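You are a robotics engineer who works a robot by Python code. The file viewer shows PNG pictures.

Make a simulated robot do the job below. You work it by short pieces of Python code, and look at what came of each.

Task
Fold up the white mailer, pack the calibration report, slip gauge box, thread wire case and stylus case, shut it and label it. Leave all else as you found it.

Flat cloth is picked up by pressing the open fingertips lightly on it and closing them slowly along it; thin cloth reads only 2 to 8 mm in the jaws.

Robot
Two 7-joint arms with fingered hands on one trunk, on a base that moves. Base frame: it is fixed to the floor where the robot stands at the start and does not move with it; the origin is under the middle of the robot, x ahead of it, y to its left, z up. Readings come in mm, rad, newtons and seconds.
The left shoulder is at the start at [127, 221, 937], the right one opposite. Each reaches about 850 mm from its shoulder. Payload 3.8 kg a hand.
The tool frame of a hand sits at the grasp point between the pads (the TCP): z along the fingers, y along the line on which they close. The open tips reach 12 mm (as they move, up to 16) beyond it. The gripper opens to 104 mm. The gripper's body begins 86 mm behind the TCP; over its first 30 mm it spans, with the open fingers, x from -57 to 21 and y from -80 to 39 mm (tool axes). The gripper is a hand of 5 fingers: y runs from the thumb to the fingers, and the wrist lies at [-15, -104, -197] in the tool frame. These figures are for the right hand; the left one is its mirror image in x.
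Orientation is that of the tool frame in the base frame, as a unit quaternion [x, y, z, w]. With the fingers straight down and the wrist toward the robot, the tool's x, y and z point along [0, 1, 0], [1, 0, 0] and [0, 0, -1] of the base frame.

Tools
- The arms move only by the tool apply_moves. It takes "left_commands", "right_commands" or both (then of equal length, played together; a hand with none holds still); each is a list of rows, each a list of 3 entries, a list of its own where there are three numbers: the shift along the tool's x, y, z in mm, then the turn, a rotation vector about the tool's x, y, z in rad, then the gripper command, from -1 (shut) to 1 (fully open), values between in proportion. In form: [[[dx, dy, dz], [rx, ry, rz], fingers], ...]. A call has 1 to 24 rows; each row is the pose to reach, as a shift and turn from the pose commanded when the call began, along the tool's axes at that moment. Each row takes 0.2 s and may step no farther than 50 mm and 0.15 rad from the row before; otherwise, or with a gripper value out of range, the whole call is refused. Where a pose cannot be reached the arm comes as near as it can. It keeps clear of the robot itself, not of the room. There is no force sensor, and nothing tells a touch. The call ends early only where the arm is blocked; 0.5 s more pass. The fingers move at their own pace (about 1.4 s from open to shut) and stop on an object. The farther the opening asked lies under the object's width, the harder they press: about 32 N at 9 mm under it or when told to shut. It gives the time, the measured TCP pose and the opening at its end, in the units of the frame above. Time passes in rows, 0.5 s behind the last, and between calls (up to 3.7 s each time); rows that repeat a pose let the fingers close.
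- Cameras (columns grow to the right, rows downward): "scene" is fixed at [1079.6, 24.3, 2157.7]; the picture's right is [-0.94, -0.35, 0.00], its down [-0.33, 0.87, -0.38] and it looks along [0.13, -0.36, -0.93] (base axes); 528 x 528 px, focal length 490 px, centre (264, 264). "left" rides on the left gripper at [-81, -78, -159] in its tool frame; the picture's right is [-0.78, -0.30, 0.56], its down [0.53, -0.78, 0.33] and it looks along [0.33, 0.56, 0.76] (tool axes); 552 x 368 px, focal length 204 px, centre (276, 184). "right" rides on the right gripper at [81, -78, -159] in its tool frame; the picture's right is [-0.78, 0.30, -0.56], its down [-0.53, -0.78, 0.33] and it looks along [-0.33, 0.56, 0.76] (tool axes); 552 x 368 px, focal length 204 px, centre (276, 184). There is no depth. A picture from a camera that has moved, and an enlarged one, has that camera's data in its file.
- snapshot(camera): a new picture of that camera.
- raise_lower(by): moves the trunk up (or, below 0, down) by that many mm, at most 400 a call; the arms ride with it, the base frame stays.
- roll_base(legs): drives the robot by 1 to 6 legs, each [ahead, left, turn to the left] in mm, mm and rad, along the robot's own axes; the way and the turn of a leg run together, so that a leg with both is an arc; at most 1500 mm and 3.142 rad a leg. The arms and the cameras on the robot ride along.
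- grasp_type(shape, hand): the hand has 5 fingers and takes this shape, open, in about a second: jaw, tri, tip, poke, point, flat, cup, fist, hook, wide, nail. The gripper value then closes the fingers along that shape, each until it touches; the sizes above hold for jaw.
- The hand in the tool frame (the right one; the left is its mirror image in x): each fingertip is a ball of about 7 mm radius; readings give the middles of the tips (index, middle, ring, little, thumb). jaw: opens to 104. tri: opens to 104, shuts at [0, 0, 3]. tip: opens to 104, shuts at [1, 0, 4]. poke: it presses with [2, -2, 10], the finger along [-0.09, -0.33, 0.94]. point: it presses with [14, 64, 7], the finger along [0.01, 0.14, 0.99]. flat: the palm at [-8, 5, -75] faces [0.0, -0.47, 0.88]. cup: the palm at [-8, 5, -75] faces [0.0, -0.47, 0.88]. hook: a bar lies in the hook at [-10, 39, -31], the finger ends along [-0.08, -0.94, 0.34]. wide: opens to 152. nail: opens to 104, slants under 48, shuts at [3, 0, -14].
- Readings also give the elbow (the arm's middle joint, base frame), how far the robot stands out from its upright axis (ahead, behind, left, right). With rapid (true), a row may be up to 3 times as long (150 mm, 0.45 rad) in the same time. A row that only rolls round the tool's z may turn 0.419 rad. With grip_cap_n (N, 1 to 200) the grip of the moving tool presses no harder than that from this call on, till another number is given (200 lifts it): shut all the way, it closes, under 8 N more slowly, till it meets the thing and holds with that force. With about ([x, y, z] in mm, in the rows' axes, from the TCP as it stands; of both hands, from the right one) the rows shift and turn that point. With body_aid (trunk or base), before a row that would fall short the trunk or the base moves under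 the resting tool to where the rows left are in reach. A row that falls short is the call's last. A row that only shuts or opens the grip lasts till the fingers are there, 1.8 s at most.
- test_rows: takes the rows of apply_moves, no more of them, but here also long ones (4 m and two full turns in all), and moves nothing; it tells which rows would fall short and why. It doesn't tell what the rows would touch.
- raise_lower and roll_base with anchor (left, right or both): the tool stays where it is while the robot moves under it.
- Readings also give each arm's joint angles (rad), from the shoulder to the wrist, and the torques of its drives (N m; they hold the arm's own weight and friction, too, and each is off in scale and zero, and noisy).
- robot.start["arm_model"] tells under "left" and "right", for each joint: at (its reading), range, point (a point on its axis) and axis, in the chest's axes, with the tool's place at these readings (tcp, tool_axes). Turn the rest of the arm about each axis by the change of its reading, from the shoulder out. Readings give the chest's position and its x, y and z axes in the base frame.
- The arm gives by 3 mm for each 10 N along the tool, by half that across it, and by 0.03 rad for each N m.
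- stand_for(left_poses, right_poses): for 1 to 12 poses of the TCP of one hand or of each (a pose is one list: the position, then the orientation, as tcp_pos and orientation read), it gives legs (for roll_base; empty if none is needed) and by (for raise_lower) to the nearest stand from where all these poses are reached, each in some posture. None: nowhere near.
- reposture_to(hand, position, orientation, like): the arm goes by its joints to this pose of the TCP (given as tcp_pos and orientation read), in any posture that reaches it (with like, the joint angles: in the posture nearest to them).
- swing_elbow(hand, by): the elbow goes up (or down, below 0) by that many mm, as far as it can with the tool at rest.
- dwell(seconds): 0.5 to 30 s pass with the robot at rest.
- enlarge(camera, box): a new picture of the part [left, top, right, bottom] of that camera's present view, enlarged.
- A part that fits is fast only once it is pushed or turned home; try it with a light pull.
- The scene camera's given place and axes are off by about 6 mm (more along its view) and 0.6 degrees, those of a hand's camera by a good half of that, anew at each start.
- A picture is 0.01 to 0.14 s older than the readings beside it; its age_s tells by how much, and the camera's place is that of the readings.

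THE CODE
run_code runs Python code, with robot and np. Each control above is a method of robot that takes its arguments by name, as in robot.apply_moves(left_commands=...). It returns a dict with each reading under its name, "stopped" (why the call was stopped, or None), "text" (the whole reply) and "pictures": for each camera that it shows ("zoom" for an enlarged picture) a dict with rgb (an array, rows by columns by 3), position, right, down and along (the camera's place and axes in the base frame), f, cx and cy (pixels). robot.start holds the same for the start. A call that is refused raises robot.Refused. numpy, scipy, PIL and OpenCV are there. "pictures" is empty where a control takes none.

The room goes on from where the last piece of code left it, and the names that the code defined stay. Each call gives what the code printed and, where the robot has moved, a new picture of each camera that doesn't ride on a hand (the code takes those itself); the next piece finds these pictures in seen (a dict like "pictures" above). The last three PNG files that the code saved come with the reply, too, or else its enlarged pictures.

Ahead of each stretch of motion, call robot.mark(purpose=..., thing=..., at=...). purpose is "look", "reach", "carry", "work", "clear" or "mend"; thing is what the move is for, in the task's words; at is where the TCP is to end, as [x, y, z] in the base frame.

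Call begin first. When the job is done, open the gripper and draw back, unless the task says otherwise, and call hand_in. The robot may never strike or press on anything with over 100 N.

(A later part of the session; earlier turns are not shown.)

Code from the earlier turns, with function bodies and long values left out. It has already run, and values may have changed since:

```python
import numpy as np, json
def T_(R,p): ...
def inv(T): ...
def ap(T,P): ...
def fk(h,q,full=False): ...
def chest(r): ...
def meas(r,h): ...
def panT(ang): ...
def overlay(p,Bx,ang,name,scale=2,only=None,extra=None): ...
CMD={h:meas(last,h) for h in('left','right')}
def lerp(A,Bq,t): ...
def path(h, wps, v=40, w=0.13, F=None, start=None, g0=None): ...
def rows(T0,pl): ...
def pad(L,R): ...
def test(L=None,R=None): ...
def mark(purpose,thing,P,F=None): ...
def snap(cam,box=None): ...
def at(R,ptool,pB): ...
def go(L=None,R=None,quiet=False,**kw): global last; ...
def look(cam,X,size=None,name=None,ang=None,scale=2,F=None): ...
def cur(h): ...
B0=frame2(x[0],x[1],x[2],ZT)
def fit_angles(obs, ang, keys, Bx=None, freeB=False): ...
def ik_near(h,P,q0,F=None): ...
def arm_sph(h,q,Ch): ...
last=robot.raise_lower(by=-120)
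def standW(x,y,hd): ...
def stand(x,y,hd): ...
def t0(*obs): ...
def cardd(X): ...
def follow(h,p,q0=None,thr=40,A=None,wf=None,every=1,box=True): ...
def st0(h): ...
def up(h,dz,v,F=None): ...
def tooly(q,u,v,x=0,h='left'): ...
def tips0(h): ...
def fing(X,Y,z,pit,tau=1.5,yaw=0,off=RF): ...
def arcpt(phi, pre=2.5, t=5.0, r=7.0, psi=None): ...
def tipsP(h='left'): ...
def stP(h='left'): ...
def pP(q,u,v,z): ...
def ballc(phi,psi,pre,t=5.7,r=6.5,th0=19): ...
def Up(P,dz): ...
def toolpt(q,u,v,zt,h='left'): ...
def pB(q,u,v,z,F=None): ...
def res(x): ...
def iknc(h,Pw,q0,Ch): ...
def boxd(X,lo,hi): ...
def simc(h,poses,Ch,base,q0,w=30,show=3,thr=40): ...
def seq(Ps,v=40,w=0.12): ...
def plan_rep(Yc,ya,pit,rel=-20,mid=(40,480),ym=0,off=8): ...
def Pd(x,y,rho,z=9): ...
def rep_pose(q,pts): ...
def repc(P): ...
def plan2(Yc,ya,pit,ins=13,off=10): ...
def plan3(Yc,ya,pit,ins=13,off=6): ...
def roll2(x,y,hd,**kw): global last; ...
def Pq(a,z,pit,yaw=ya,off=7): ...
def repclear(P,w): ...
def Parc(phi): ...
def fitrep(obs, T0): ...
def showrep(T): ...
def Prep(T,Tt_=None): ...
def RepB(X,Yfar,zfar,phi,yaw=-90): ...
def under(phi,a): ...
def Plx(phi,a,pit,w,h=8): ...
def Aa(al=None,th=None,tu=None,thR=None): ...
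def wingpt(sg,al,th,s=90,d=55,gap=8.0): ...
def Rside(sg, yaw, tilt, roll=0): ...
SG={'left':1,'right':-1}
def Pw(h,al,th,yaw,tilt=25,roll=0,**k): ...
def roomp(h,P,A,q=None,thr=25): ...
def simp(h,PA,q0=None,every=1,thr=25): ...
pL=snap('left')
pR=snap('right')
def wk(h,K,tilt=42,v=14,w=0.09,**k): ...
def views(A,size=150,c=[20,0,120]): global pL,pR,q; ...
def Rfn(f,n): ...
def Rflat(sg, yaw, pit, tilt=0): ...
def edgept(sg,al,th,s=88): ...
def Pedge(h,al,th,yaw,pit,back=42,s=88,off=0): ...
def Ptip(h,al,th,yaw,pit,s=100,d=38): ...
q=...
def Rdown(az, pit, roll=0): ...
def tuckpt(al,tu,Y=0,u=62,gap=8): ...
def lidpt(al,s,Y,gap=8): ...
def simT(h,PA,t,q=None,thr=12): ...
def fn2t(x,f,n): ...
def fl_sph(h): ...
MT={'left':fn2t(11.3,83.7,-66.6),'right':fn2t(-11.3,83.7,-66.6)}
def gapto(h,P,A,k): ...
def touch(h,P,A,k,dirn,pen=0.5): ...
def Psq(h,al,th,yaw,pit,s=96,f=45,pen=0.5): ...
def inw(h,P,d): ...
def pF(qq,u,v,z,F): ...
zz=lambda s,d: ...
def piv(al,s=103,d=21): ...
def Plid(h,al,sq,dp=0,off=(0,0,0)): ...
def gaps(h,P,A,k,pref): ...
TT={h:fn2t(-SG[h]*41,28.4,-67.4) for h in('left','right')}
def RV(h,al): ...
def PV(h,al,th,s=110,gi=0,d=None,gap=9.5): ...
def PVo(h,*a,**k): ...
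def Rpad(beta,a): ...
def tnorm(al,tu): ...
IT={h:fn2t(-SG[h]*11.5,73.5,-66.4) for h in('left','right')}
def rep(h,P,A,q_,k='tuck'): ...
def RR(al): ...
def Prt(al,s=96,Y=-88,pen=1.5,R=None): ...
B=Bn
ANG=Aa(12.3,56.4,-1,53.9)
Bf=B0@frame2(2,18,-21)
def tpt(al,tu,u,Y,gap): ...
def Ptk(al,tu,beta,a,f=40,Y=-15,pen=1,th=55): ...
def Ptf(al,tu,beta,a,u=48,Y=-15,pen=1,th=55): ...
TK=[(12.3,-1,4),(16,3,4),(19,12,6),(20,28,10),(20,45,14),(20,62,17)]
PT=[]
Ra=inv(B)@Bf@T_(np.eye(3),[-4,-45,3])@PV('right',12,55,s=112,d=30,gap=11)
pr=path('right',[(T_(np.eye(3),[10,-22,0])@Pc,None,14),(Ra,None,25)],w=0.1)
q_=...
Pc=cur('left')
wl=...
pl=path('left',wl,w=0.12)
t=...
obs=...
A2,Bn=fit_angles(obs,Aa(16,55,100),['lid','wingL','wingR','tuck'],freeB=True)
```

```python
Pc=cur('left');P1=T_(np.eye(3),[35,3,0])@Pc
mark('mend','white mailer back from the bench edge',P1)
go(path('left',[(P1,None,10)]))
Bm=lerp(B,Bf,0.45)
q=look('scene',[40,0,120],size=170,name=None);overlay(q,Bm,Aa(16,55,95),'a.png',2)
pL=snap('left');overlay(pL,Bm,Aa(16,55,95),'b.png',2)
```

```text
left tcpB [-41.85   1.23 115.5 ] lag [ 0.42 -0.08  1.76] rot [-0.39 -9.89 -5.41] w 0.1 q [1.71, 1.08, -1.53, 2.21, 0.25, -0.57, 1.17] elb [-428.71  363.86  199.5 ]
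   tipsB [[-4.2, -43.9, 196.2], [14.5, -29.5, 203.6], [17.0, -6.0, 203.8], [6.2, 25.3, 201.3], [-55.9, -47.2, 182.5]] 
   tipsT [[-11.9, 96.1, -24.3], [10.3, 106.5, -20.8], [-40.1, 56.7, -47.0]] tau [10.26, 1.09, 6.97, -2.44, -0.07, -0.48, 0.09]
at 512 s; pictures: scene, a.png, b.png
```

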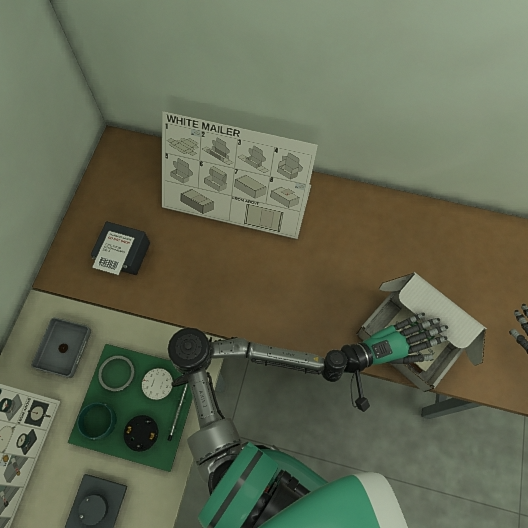

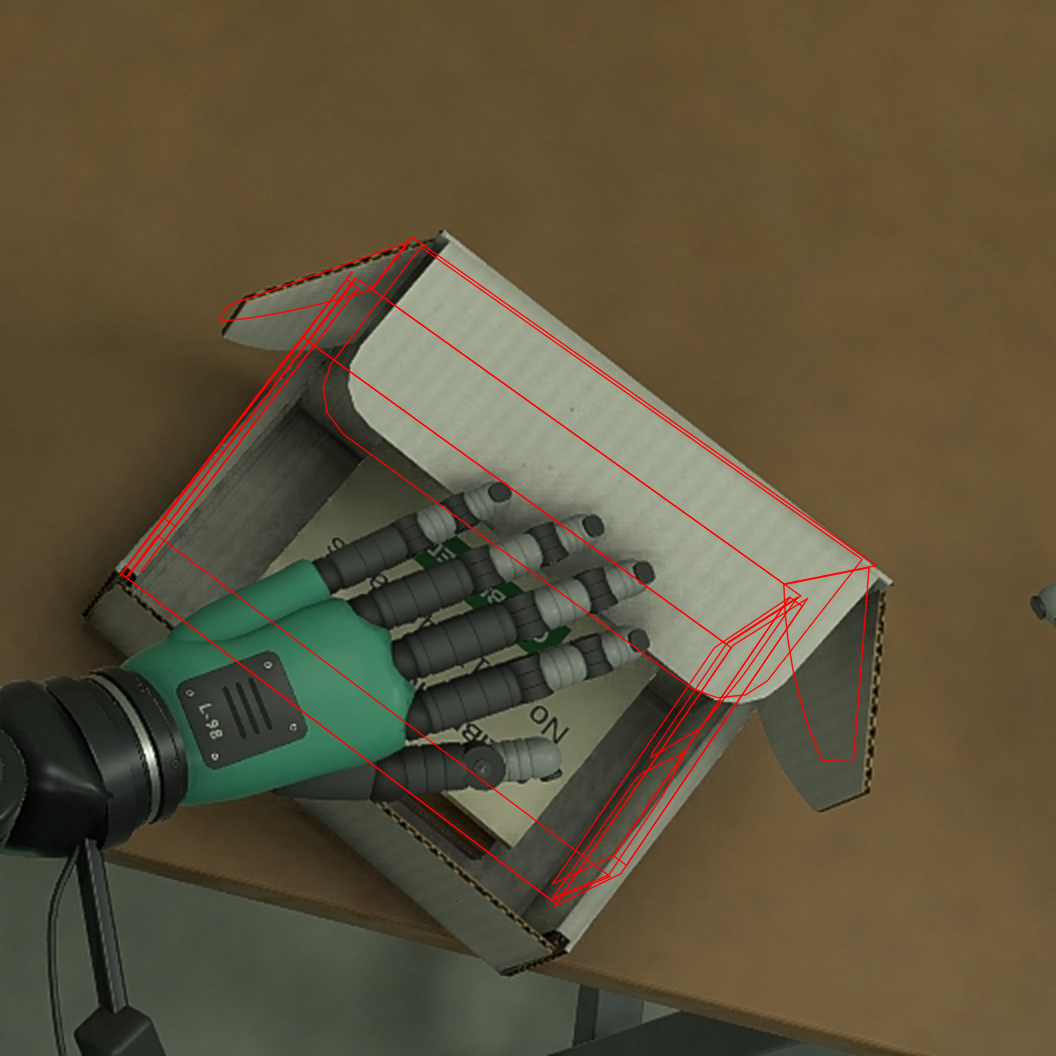

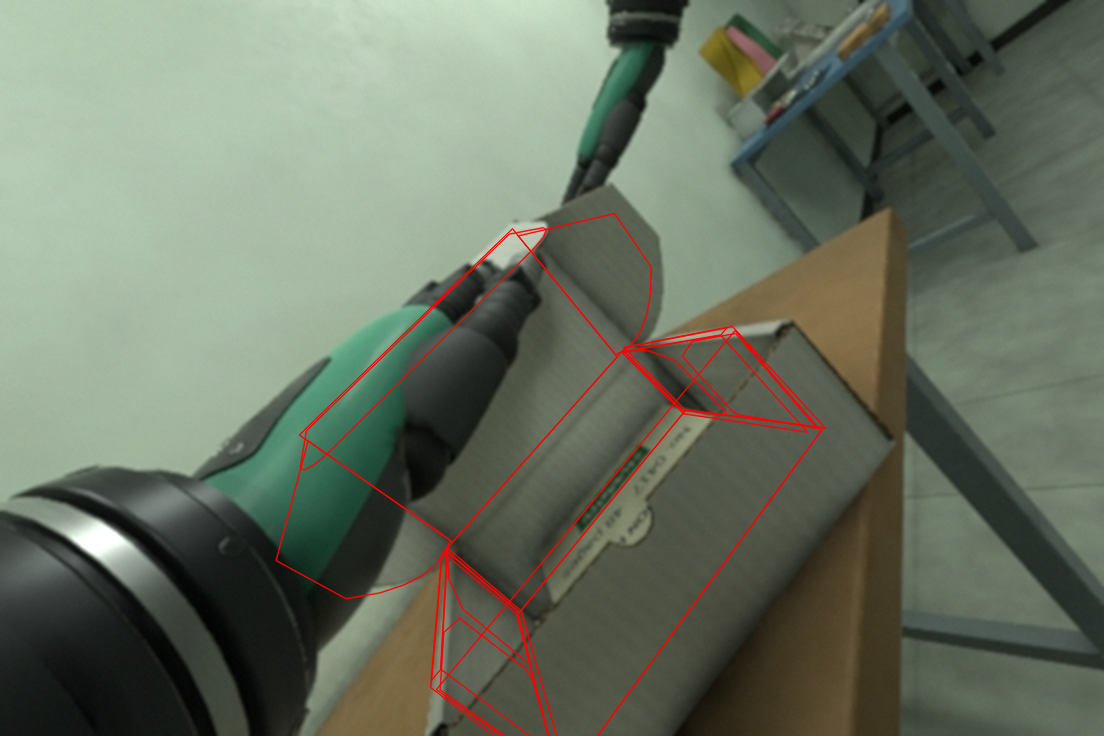

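```python
RT_=fn2t(33,74.2,-64.9);LT_=fn2t(55.5,49.6,-64.3);MID=(RT_+LT_)/2
Rp=Rflat(1,49,14,90)
Pp=at(Rp,MID,[-73-3-7,-18,48]);print([ap(Pp,x).round(1).tolist() for x in(RT_,LT_,MT['left'],IT['left'],TT['left'])])
Pc=cur('left')
wl=[(T_(np.eye(3),[-45,0,6])@Pc,None,18),(at(lerp(Pc,Pp,0.35)[:3,:3],MT['left'],[-78,-32,190]),None,28),(T_(np.eye(3),[-26,0,45])@Pp,None,32),(T_(np.eye(3),[-12,0,3])@Pp,None,25),(Pp,None,12),(inv(B)@Bf@Pp,None,14)]
pl=path('left',wl,w=0.12);q_=np.array(last['left_joint angles']);print(len(pl))
for P,g in pl:
    P=inv(B)@P;q_,e=ik_near('left',P,q_);print(ap(P,MT['left']).round(0),q_.round(2).tolist(),round(e,3),ap(inv(B0)@chest(last),fk('left',q_,True)[1][3]).round(0),roomp('left',P,Aa(12,55,60),q_,20))
print(robot.test_rows(left_commands=rows(CMD['left'],pl))['text'].split('\n')[0])
```

```text
[[-83.6, -34.4, 45.3], [-82.4, -1.6, 50.7], [-93.7, -55.9, 44.7], [-117.4, -63.4, 46.9], [-168.2, -49.9, 58.8]]
16
[ -2. -28. 202.] [1.71, 1.11, -1.53, 2.27, 0.25, -0.6, 1.18] 0.0 [-277.  573.  199.] []
[-20. -28. 204.] [1.71, 1.15, -1.53, 2.33, 0.25, -0.62, 1.18] 0.0 [-285.  582.  200.] []
[-39. -29. 203.] [1.76, 1.21, -1.55, 2.4, 0.35, -0.61, 1.12] 0.0 [-296.  595.  207.] []
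[-62. -31. 195.] [1.86, 1.28, -1.6, 2.44, 0.62, -0.58, 0.93] 0.0 [-311.  610.  218.] []
[-81. -34. 180.] [1.94, 1.33, -1.64, 2.47, 0.89, -0.56, 0.71] 0.0 [-322.  620.  224.] []
[-93. -42. 151.] [1.96, 1.33, -1.68, 2.45, 1.11, -0.57, 0.51] 0.0 [-322.  620.  225.] []
[-105.  -49.  121.] [1.97, 1.32, -1.71, 2.42, 1.29, -0.6, 0.33] 0.0 [-319.  617.  226.] []
[-119.  -56.   91.] [1.97, 1.29, -1.74, 2.39, 1.45, -0.64, 0.18] 0.0 [-314.  613.  226.] []
[-112.  -56.   68.] [1.93, 1.27, -1.77, 2.36, 1.39, -0.6, 0.18] 0.0 [-308.  608.  221.] ['front:liD* 16,riD* 17']
[-104.  -56.   47.] [1.89, 1.24, -1.8, 2.32, 1.34, -0.55, 0.18] 0.0 [-302.  602.  216.] ['front:liD* 9,riD* 9']
[-92. -56.  45.] [1.88, 1.21, -1.8, 2.28, 1.35, -0.54, 0.17] 0.0 [-295.  595.  216.] ['front:liD* -3,riD* -2']
[-77. -56.  45.] [1.88, 1.17, -1.8, 2.24, 1.32, -0.55, 0.22] 0.0 [-287.  586.  216.] ['front:riM -8,riD -8']
[-62. -56.  45.] [1.88, 1.13, -1.79, 2.2, 1.29, -0.55, 0.27] 0.0 [-280.  577.  217.] ['front:riM -9,miM -8']
[-47. -57.  45.] [1.87, 1.09, -1.78, 2.16, 1.26, -0.55, 0.31] 0.0 [-273.  568.  217.] ['front:riP -10,miP -9']
[-31. -57.  45.] [1.87, 1.05, -1.78, 2.12, 1.23, -0.56, 0.36] 0.0 [-267.  558.  217.] ['front:miP -11,riP -11']
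[-16. -57.  45.] [1.87, 1.01, -1.77, 2.08, 1.21, -0.56, 0.4] 0.0 [-260.  549.  217.] ['front:palm -12,miP -10']
every row is in reach
at 512 s; pictures: scene
```

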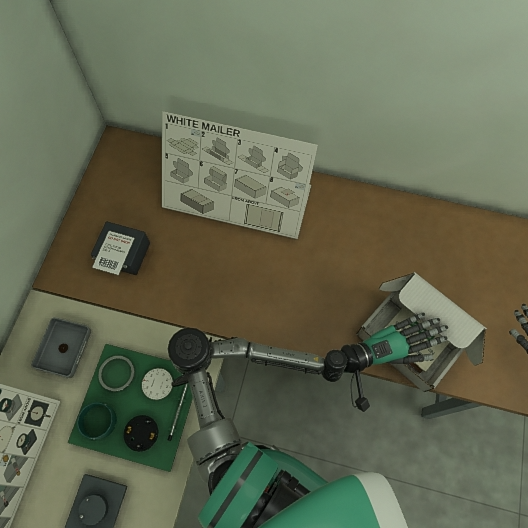

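```python
mark('mend','white mailer back from the bench edge',inv(B)@pl[-1][0])
go(pl)
Bold=B;B=Bf
views(Aa(10,55,55),size=170,c=[0,0,120])
```

```text
left tcpB [-96.39  -2.62   0.  ] lag [ 0.31 -1.77 -0.31] rot [-3.23  3.46  0.47] w 0.1 q [1.85, 1.0, -1.76, 2.08, 1.2, -0.56, 0.4] elb [-410.26  353.2   218.2 ]
   tipsB [[-38.7, -69.3, 46.8], [-15.1, -59.5, 44.2], [-8.3, -36.5, 47.2], [-13.2, -4.5, 48.1], [-90.1, -61.4, 59.5]] 
   tipsT [[-11.9, 96.1, -24.3], [11.2, 106.3, -19.2], [-40.1, 56.7, -47.0]] tau [11.78, 0.4, 8.6, -1.37, -0.21, 0.68, 0.08]
at 516 s; pictures: scene, a.png, b.png, c.png
```

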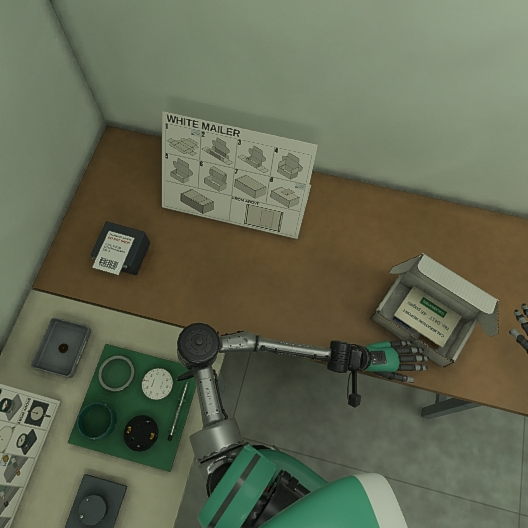

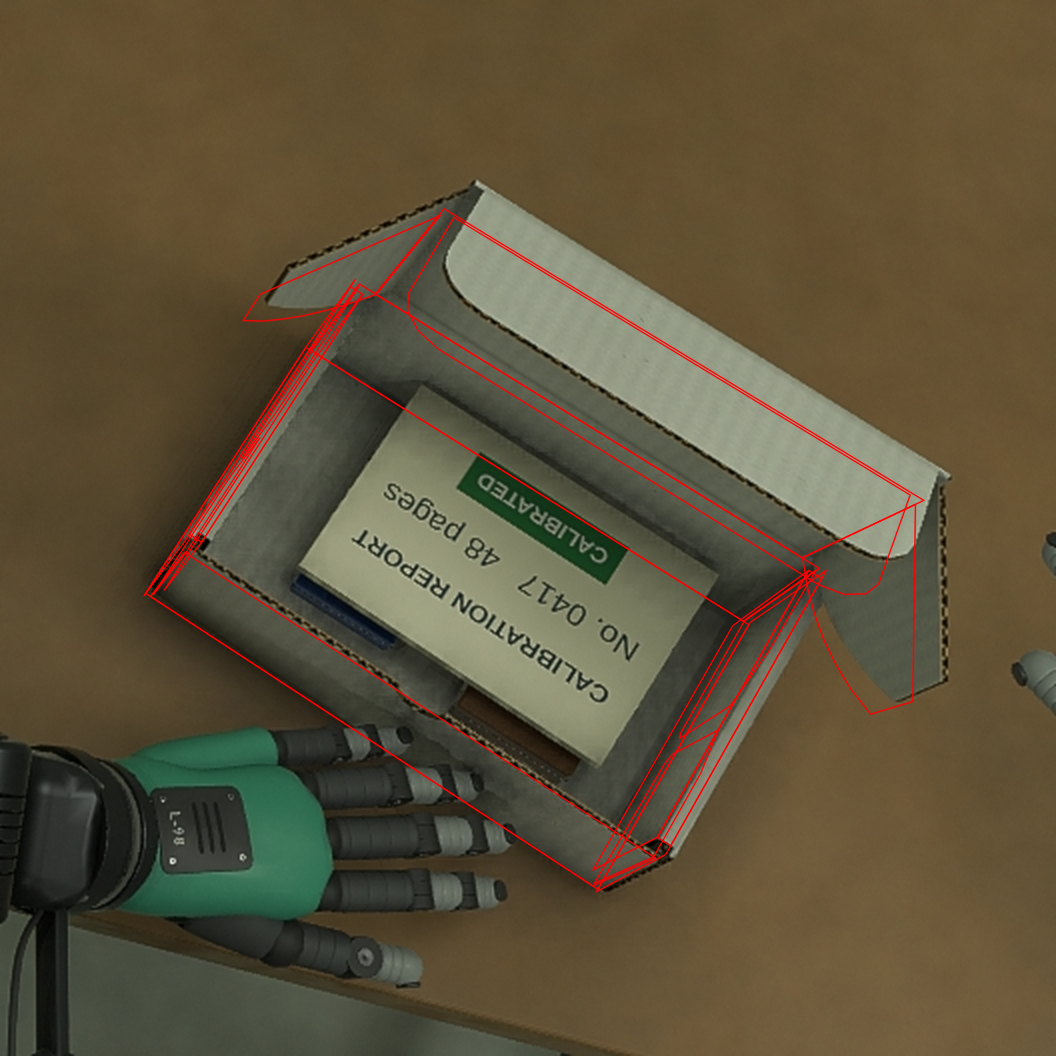

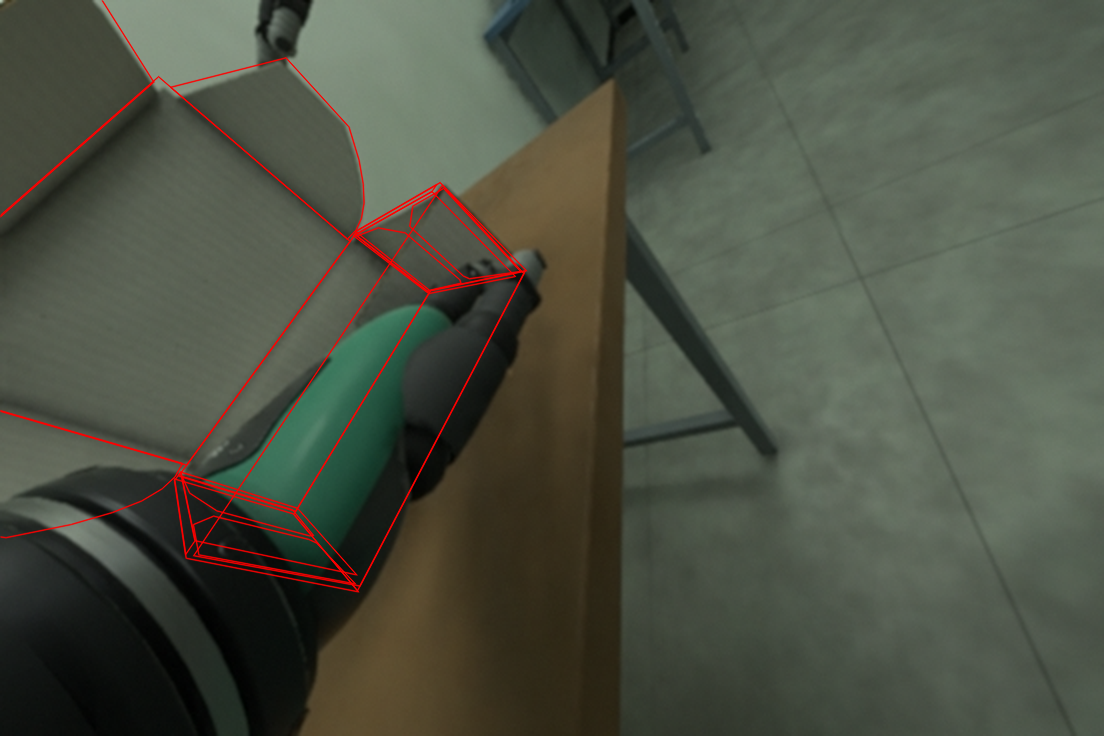

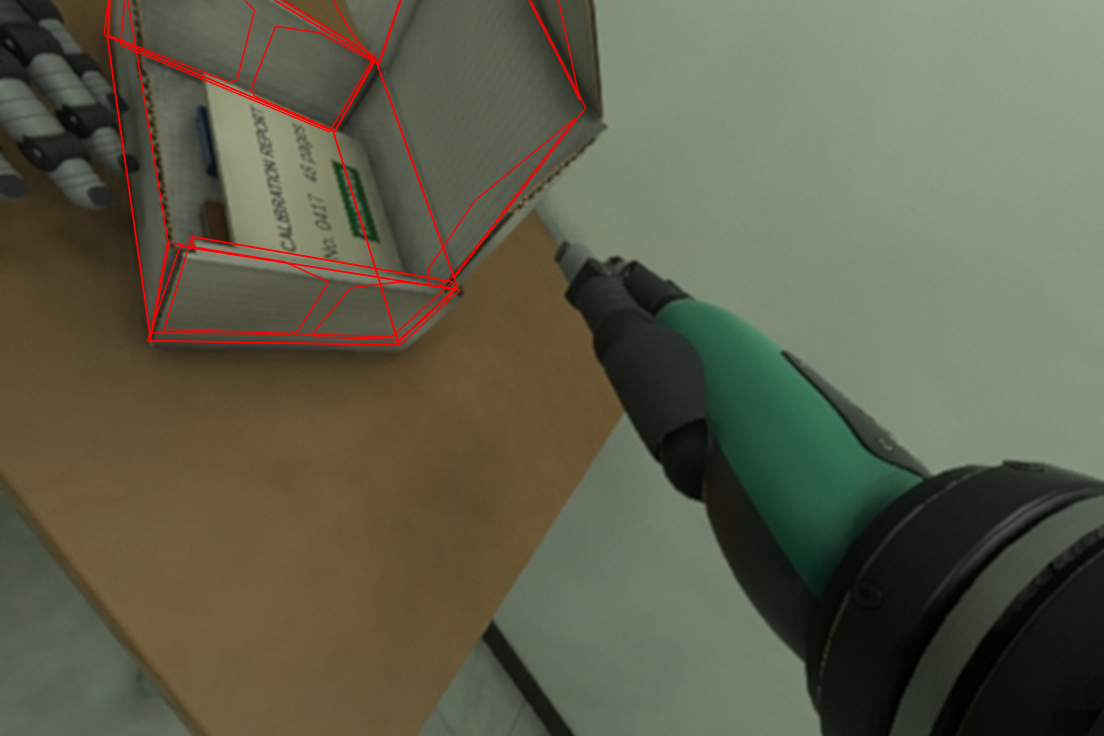

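```python
obs=[(q,'base',(-73,114,-1.5),150,598),(q,'base',(-73,-114,-1.5),603,893),(q,'lid',(293,102.5,-1.5),476,181),(q,'lid',(293,-102.5,-1.5),949,474),(q,'wingL',(261,174,-1),289,266),(q,'wingL',(215,174,-1),266,302),
(q,'wingR',(261,-174,-1),947,680),(q,'wingR',(215,-174,-1),897,701),(pR,'lid',(293,-102.5,-1.5),606,126),(pL,'wingR',(261,-174),283,60),(q,'tuck',(369,78,-1.5),461,296),(q,'tuck',(369,-78,-1.5),858,549),(pR,'back',(153,-110.5,-1.5),461,293)]
A2,Bn=fit_angles(obs,Aa(4,55,50),['lid','wingL','wingR','tuck'],freeB=True)
overlay(q,Bn,A2,'a.png',2);overlay(pL,Bn,A2,'b.png',2)
B=Bn;Bb=inv(B0)@B;ANG=A2;print(Bb[:2,3],np.degrees(np.arctan2(Bb[1,0],Bb[0,0])))
```

```text
{'lid': np.float64(5.0), 'wingL': np.float64(55.8), 'wingR': np.float64(53.1), 'tuck': np.float64(55.7)} [ 2.45 -2.5  -0.6 ] res [3.34 0.18 1.26 0.68 1.57 1.54 0.37 0.79 0.69 4.48 6.24 1.81 1.04]
[ 3.39 14.79] -21.601342508789422
at 516 s; pictures: a.png, b.png
```

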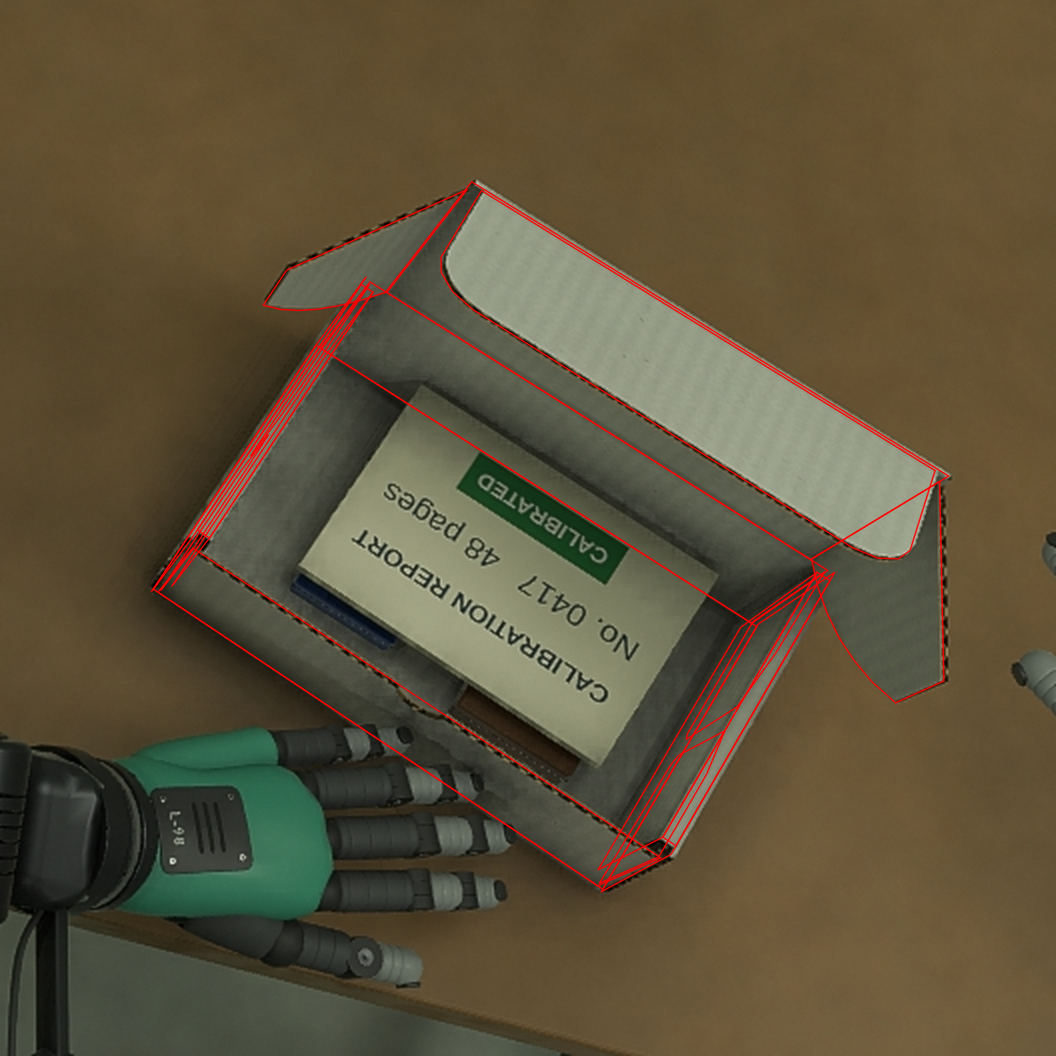

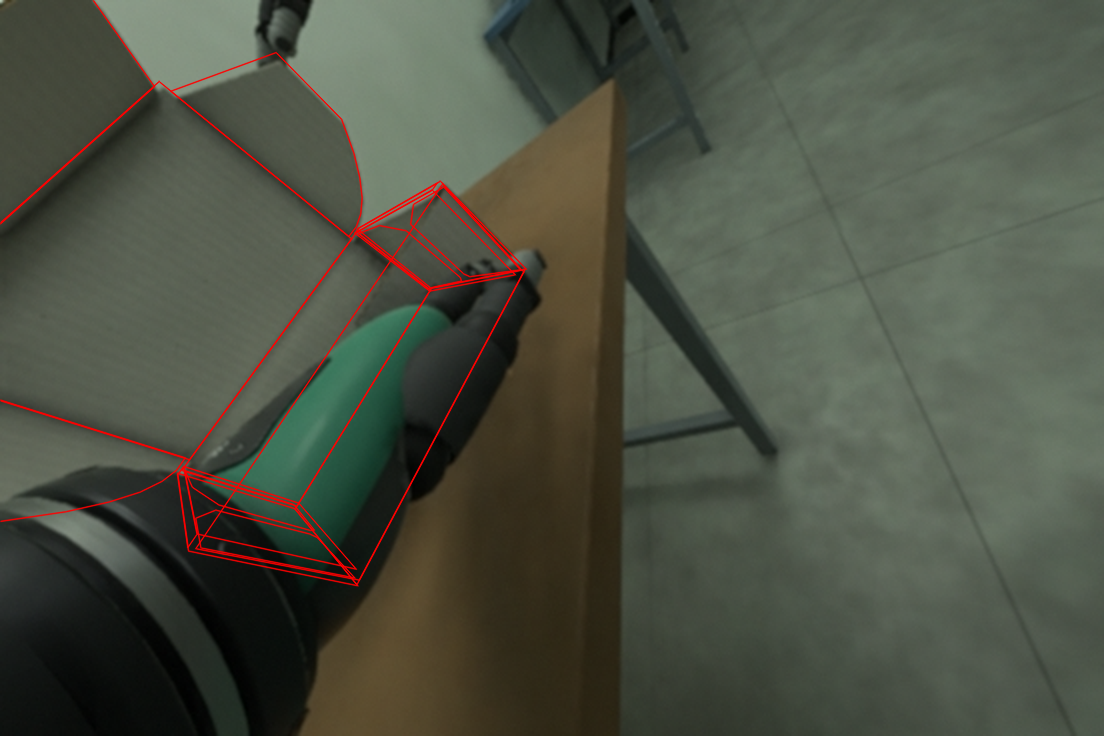

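```python
OF={'left':np.array([-1,2.0,0]),'right':np.array([0,-0.3,0.])}
Pc=cur('left');P55={h:PVo(h,5,55,s=112,d=30,gap=11) for h in('left','right')}
A_=T_(np.eye(3),[-4,24,3])@P55['left']
wl=[(T_(np.eye(3),[-14,10,12])@Pc,None,18),(at(lerp(Pc,A_,0.3)[:3,:3],TT['left'],[-168,20,125]),None,40),(at(lerp(Pc,A_,0.7)[:3,:3],TT['left'],[-85,160,190]),None,42),(at(A_[:3,:3],TT['left'],[5,178,199]),None,40),(A_,None,28)]
pl=path('left',wl,w=0.13);q_=np.array(last['left_joint angles']);print(len(pl))
for P,g in pl:
    P=inv(B)@P;q_,e=ik_near('left',P,q_);print(ap(P,TT['left']).round(0),q_.round(2).tolist(),round(e,3),roomp('left',P,ANG,q_,25))
def RI(h,yaw=64,pit=15,tilt=88): return Rflat(SG[h],yaw,pit,tilt)
def Pix(h,al,s,Y,R,pen=1.5):
    P=at(R,IT[h],lidpt(al,s,SG[h]*Y,8));A=Aa(al,88);return T_(np.eye(3),OF[h]*[1,0,1])@touch(h,P,A,'lid',panT(A)['lid'][:3,2],pen+1.5)
for h in('left','right'):
    V42=PVo(h,42,93,s=105,gi=-2,gap=8.5);Rm=lambda t:lerp(V42,T_(RI(h),[0,0,0]),t)[:3,:3]
    q_=np.array([2.0,1.18,-1.78,1.85,1.43,-0.37,-0.17])
    for al,P in((42,V42),(52,Pix(h,52,84,97,Rm(0.4))),(62,Pix(h,62,90,93,Rm(0.75))),(71,Pix(h,71,95,90,Rm(1)))):
        q_,e=ik_near(h,P,q_);print(h,al,ap(P,IT[h]).round(0),ap(P,TT[h]).round(0),q_.round(2).tolist(),round(e,3),roomp(h,P,Aa(al,89,55),q_,12))
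```

```text
12
[-182.  -41.   69.] [1.87, 1.06, -1.76, 2.13, 1.22, -0.58, 0.39] 0.0 ['front:liD* 12,riD* 12']
[-179.  -19.   90.] [1.92, 1.12, -1.75, 2.13, 1.35, -0.61, 0.27] 0.0 ['front:liD* 8,riD* 8']
[-171.    8.  114.] [1.98, 1.18, -1.73, 2.11, 1.51, -0.66, 0.12] 0.0 ['front:riD* 11,riD 14']
[-158.   37.  133.] [2.0, 1.21, -1.7, 2.05, 1.65, -0.71, -0.03] 0.0 []
[-139.   69.  148.] [2.01, 1.23, -1.67, 1.95, 1.77, -0.77, -0.19] 0.0 []
[-121.  100.  162.] [2.02, 1.23, -1.65, 1.84, 1.87, -0.83, -0.32] 0.0 []
[-102.  131.  177.] [2.03, 1.21, -1.62, 1.71, 1.95, -0.89, -0.44] 0.0 ['wingL:riD* 18,riD 20']
[-82. 161. 190.] [2.03, 1.17, -1.6, 1.57, 2.01, -0.96, -0.54] 0.0 ['wingL:miD* 11,miD 14']
[-45. 168. 194.] [2.02, 1.05, -1.59, 1.37, 2.04, -0.99, -0.62] 0.0 ['wingL:ixD* 6,ixD 7']
[ -8. 175. 198.] [2.01, 0.92, -1.58, 1.14, 2.07, -1.04, -0.72] 0.0 []
[ 19. 168. 198.] [2.0, 0.8, -1.57, 0.97, 2.09, -1.06, -0.78] 0.0 ['wingL:thD* 21,thD 23']
[ 41. 154. 197.] [1.98, 0.68, -1.56, 0.81, 2.1, -1.07, -0.82] 0.0 ['wingL:thD* 19,thD 20']
left 42 [ 30. 100. 149.] [-22. 110. 141.] [1.93, 1.07, -1.73, 1.6, 1.8, -0.38, -0.59] 0.0 ['lid:ixD -2,ixD -2', 'wingL:thD* -3,thD 0']
left 52 [ 11.  97. 142.] [-40. 113. 143.] [1.89, 1.04, -1.62, 1.48, 2.1, -0.67, -0.83] 0.0 ['lid:ixD -4,ixD -3', 'wingL:ixD -1,ixD -1']
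left 62 [ -4.  93. 133.] [-52. 115. 142.] [1.88, 0.96, -1.59, 1.32, 2.23, -0.91, -0.93] 0.0 ['lid:ixD* -3,ixD -3', 'tuck:thD* 10', 'wingL:ixD 1,ixD 1']
left 71 [-15.  90. 122.] [-61. 116. 136.] [1.87, 0.89, -1.58, 1.19, 2.3, -1.07, -0.98] 0.0 ['lid:ixD* -3,ixD -2', 'tuck:thD* 9', 'wingL:ixD 4,ixD 4']
right 42 [ 31. -99. 149.] [ -21. -109.  141.] [1.96, 0.92, -1.76, 1.7, 1.14, -0.4, 0.17] 0.0 ['lid:ixD -2,ixM -2', 'wingR:thD* -5,thD -2']
right 52 [ 12. -97. 142.] [ -39. -113.  143.] [1.98, 0.91, -1.73, 1.6, 1.8, -0.53, -0.4] 0.0 ['lid:ixD -3,ixD -3', 'wingR:ixD -1,ixD -0']
right 62 [ -3. -93. 133.] [ -51. -115.  142.] [1.92, 0.86, -1.64, 1.46, 2.06, -0.75, -0.63] 0.0 ['lid:ixD* -3,ixD -2', 'tuck:thD* 10', 'wingR:ixD 2,ixD 2']
right 71 [-14. -90. 122.] [ -60. -116.  136.] [1.89, 0.81, -1.61, 1.35, 2.18, -0.9, -0.72] 0.0 ['lid:ixD* -3,ixD -2', 'tuck:thD* 9', 'wingR:ixD 4,ixD 4']
at 516 s; pictures: none, as the robot has not moved
```

```python
wl=[(T_(np.eye(3),[-16,10,12])@Pc,None,18),(at(lerp(Pc,A_,0.3)[:3,:3],TT['left'],[-172,22,128]),None,40),(at(lerp(Pc,A_,0.7)[:3,:3],TT['left'],[-88,176,192]),None,42),(at(A_[:3,:3],TT['left'],[3,186,199]),None,40),(A_,None,28)]
pl=path('left',wl,w=0.13)
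print([roomp('left',inv(B)@P,ANG,None,15) for P,g in pl])
Ar=T_(np.eye(3),[-4,-24,3])@P55['right'];pr=path('right',[(Ar,None,8)],w=0.05);print(len(pl),len(pr))
pr=[(CMD['right'],1.0)]*(len(pl)-len(pr))+pr
W={}
for h,p0 in(('left',pl),('right',pr)):
    W[h]=path(h,[(P55[h],None,12),(PVo(h,5.5,76,s=112,d=30,gap=9),None,8),(PVo(h,6.5,96,s=112,gi=0,gap=8.5),None,6),(PVo(h,18,96,s=108,gi=-2,gap=8.5),None,8),(PVo(h,32,95,s=105,gi=-2,gap=8.5),None,8)],w=0.1,start=p0[-1][0])
print(len(W['left']),len(W['right']))
test(pl+W['left'],pr+W['right'])
```

```text
[['front:liD* 12,riD* 13'], ['front:liD* 11,riD* 12'], ['front:riD* 12,riD 14'], [], [], [], [], [], [], [], [], [], []]
13 3
12 12
25 rows: every row is in reach
left fingertips at the last pose, as now bent (base frame): [[879.0, -533.0, 1010.0], [881.0, -558.0, 1015.0], [900.0, -571.0, 1022.0], [932.0, -576.0, 1026.0], [904.0, -485.0, 1007.0]]
right fingertips at the last pose, as now bent (base frame): [[690.0, -483.0, 1009.0], [676.0, -503.0, 1015.0], [653.0, -505.0, 1022.0], [623.0, -493.0, 1031.0], [694.0, -429.0, 1007.0]]
at 516 s; pictures: scene
```

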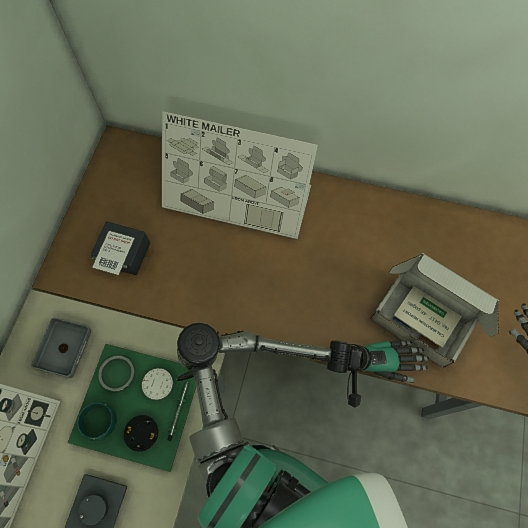

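```python
mark('reach','lid and wings of the white mailer',A_)
if go(pl,pr,quiet=True):
    mark('work','lid and wings of the white mailer',inv(B)@W['left'][-1][0])
    go(W['left'],W['right'])
views(Aa(30,96,55),size=150,c=[0,0,120])
```

```text
left tcpB [  4.74 175.17 105.5 ] lag [ 0.84  0.72 -0.29] rot [-11.48   2.77   3.33] w 96.1 q [1.95, 1.01, -1.66, 1.5, 1.87, -0.55, -0.58] elb [-444.56  398.27  234.8 ]
   tipsB [[42.4, 100.4, 160.4], [66.2, 108.5, 165.3], [74.3, 129.6, 173.2], [68.6, 161.7, 177.8], [-12.7, 110.7, 157.2]] 
   tipsT [[-11.6, 96.3, -24.9], [11.2, 106.3, -19.2], [-42.2, 55.2, -48.0]] tau [13.3, -2.9, 9.15, -1.29, 0.41, 0.37, -0.06]
right tcpB [   5.87 -174.2   105.6 ] lag [ 0.97 -1.45 -0.19] rot [ 5.68  5.33 -0.49] w 0.0 q [2.3, 0.78, -2.13, 1.6, 1.66, -0.32, -0.05] elb [-401.99 -460.72  302.  ]
   tipsB [[43.9, -99.1, 159.6], [66.9, -107.2, 164.9], [74.7, -129.2, 171.7], [70.9, -160.8, 179.8], [-10.2, -108.9, 156.4]] 
   tipsT [[11.3, 96.3, -24.4], [-11.1, 106.0, -19.5], [41.8, 56.3, -46.8]] tau [13.4, -3.52, 9.82, -1.98, 0.13, 1.15, 0.03]
at 522 s; pictures: scene, a.png, b.png, c.png
```

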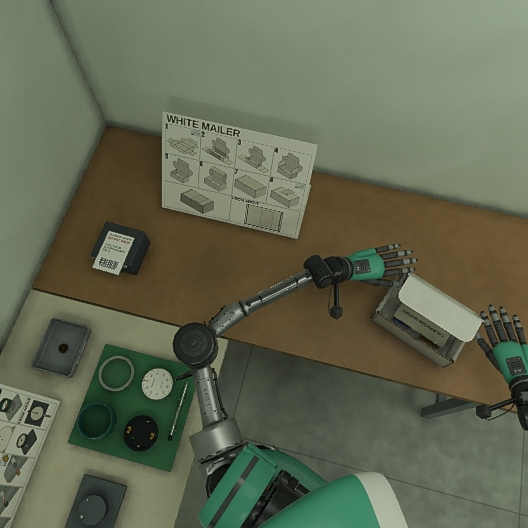

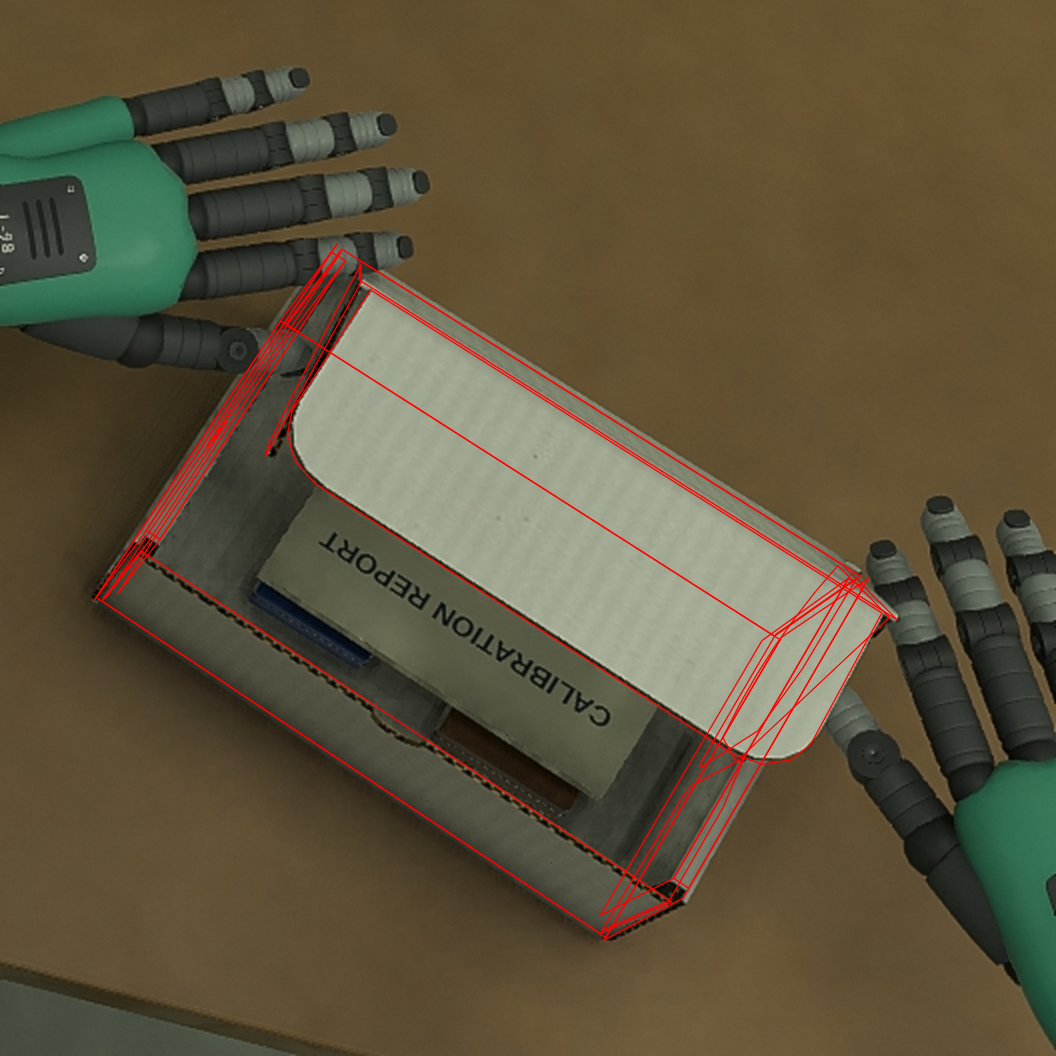

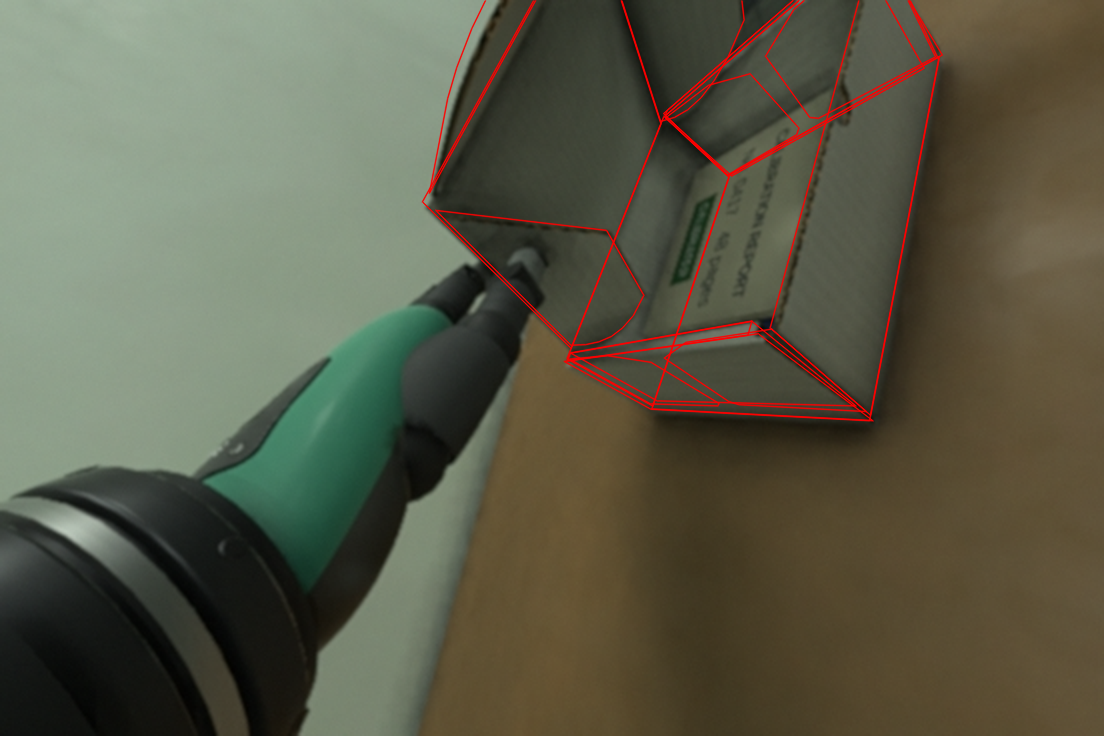

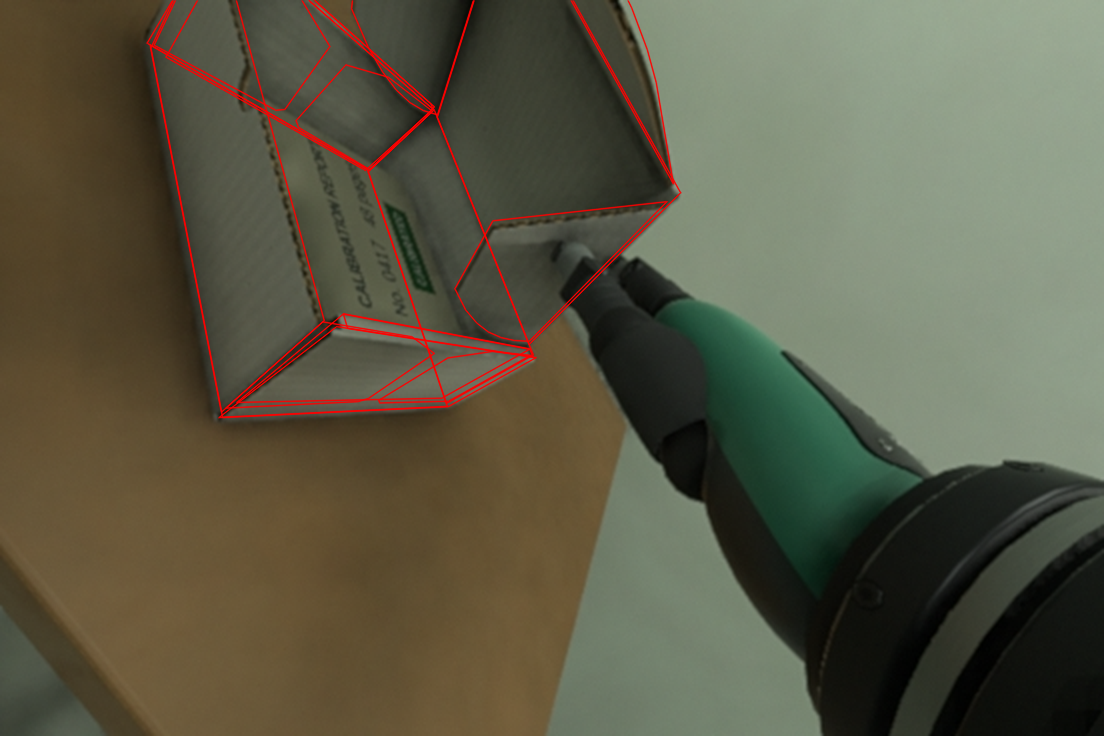

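```python
W={}
for h in('left','right'):
    Pc=cur(h);Rm=lambda t:lerp(Pc,T_(RI(h),[0,0,0]),t)[:3,:3];q_=np.array(last[h+'_joint angles']);wp=[]
    for al,s,Y,t in((41,84,98.5,0.15),(52,86,96,0.45),(62,90,93,0.75),(73,95,90,1)):
        P=Pix(h,al,s,Y,Rm(t));wp.append((P,None,9))
        q_,e=ik_near(h,P,q_);print(h,al,ap(P,IT[h]).round(0),ap(P,TT[h]).round(0),q_.round(2).tolist(),round(e,3),roomp(h,P,Aa(al,89,55),q_,12))
    W[h]=path(h,wp,w=0.08)
print(len(W['left']),len(W['right']))
t=robot.test_rows(left_commands=rows(CMD['left'],W['left']),right_commands=rows(CMD['right'],W['right']))['text'].split('\n')[0];print(t)
```

```text
left 41 [ 24.  98. 154.] [-28. 111. 153.] [1.93, 1.03, -1.63, 1.51, 1.95, -0.63, -0.66] 0.0 ['lid:ixD -4,ixD -3', 'wingL:thD* -2,ixD -2']
left 52 [  9.  96. 143.] [-42. 113. 148.] [1.9, 1.0, -1.58, 1.42, 2.1, -0.79, -0.8] 0.0 ['lid:ixD -4,ixD -4', 'wingL:ixD -1,ixD -1']
left 62 [ -4.  93. 133.] [-52. 115. 143.] [1.88, 0.95, -1.56, 1.3, 2.21, -0.96, -0.9] 0.0 ['lid:ixD* -3,ixD -3', 'tuck:thD* 9', 'wingL:ixD 1,ixD 2']
left 73 [-16.  90. 119.] [-62. 116. 133.] [1.86, 0.9, -1.55, 1.2, 2.28, -1.09, -0.97] 0.0 ['lid:ixD* -3,ixD -2', 'tuck:thD* 10', 'wingL:ixD 4,ixD 4']
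right 41 [ 25. -98. 154.] [ -27. -111.  153.] [2.26, 0.83, -2.07, 1.61, 1.81, -0.39, -0.22] 0.0 ['lid:ixD -3,ixD -3', 'wingR:thD* -2,ixD -1']
right 52 [ 10. -96. 143.] [ -41. -113.  148.] [2.15, 0.85, -1.92, 1.54, 2.06, -0.55, -0.51] 0.0 ['lid:ixD -3,ixD -3', 'wingR:ixD -1,ixD -0']
right 62 [ -3. -93. 133.] [ -51. -115.  143.] [2.07, 0.83, -1.83, 1.44, 2.22, -0.71, -0.68] 0.0 ['lid:ixD* -3,ixD -2', 'tuck:thD* 10', 'wingR:ixD 2,ixD 2']
right 73 [-15. -90. 119.] [ -61. -116.  133.] [2.01, 0.8, -1.79, 1.36, 2.32, -0.84, -0.78] 0.0 ['lid:ixD* -3,ixD -2', 'tuck:thD* 10', 'wingR:ixD 4,ixD 4']
8 8
every row is in reach
at 522 s; pictures: scene
```

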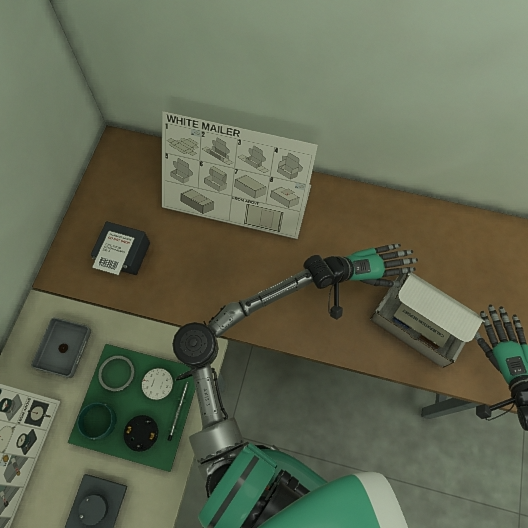

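```python
mark('work','lid of the white mailer',inv(B)@W['left'][-1][0])
go(W['left'],W['right'])
views(Aa(71,89,55),size=150,c=[-20,0,100])
```

```text
left tcpB [-45.68 171.91  74.4 ] lag [ 1.24 -1.42  0.57] rot [-8.11 -1.56 -1.31] w 0.0 q [1.83, 0.9, -1.51, 1.2, 2.27, -1.09, -0.96] elb [-414.26  377.6   216.4 ]
   tipsB [[-17.1, 88.1, 120.6], [9.8, 89.0, 117.3], [26.0, 106.5, 120.0], [32.1, 140.3, 121.5], [-59.1, 115.0, 134.7]] 
   tipsT [[-13.4, 96.0, -24.1], [11.2, 106.3, -19.2], [-39.5, 57.4, -46.9]] tau [15.27, -0.74, 7.78, -1.14, 0.74, -0.15, -0.12]
right tcpB [ -46.72 -173.29   74.3 ] lag [-0.81  0.04  0.47] rot [-0.93 -0.12 -1.08] w 0.0 q [2.0, 0.81, -1.76, 1.37, 2.29, -0.84, -0.76] elb [-385.14 -464.74  246.4 ]
   tipsB [[-17.1, -90.5, 120.4], [8.7, -90.4, 116.6], [24.5, -108.9, 118.2], [33.0, -140.1, 123.9], [-62.2, -116.8, 134.5]] 
   tipsT [[12.1, 95.3, -25.0], [-11.1, 106.0, -19.5], [41.1, 55.6, -47.6]] tau [14.52, -1.73, 8.46, -0.5, 0.38, 0.47, 0.0]
at 524 s; pictures: scene, a.png, b.png, c.png
```

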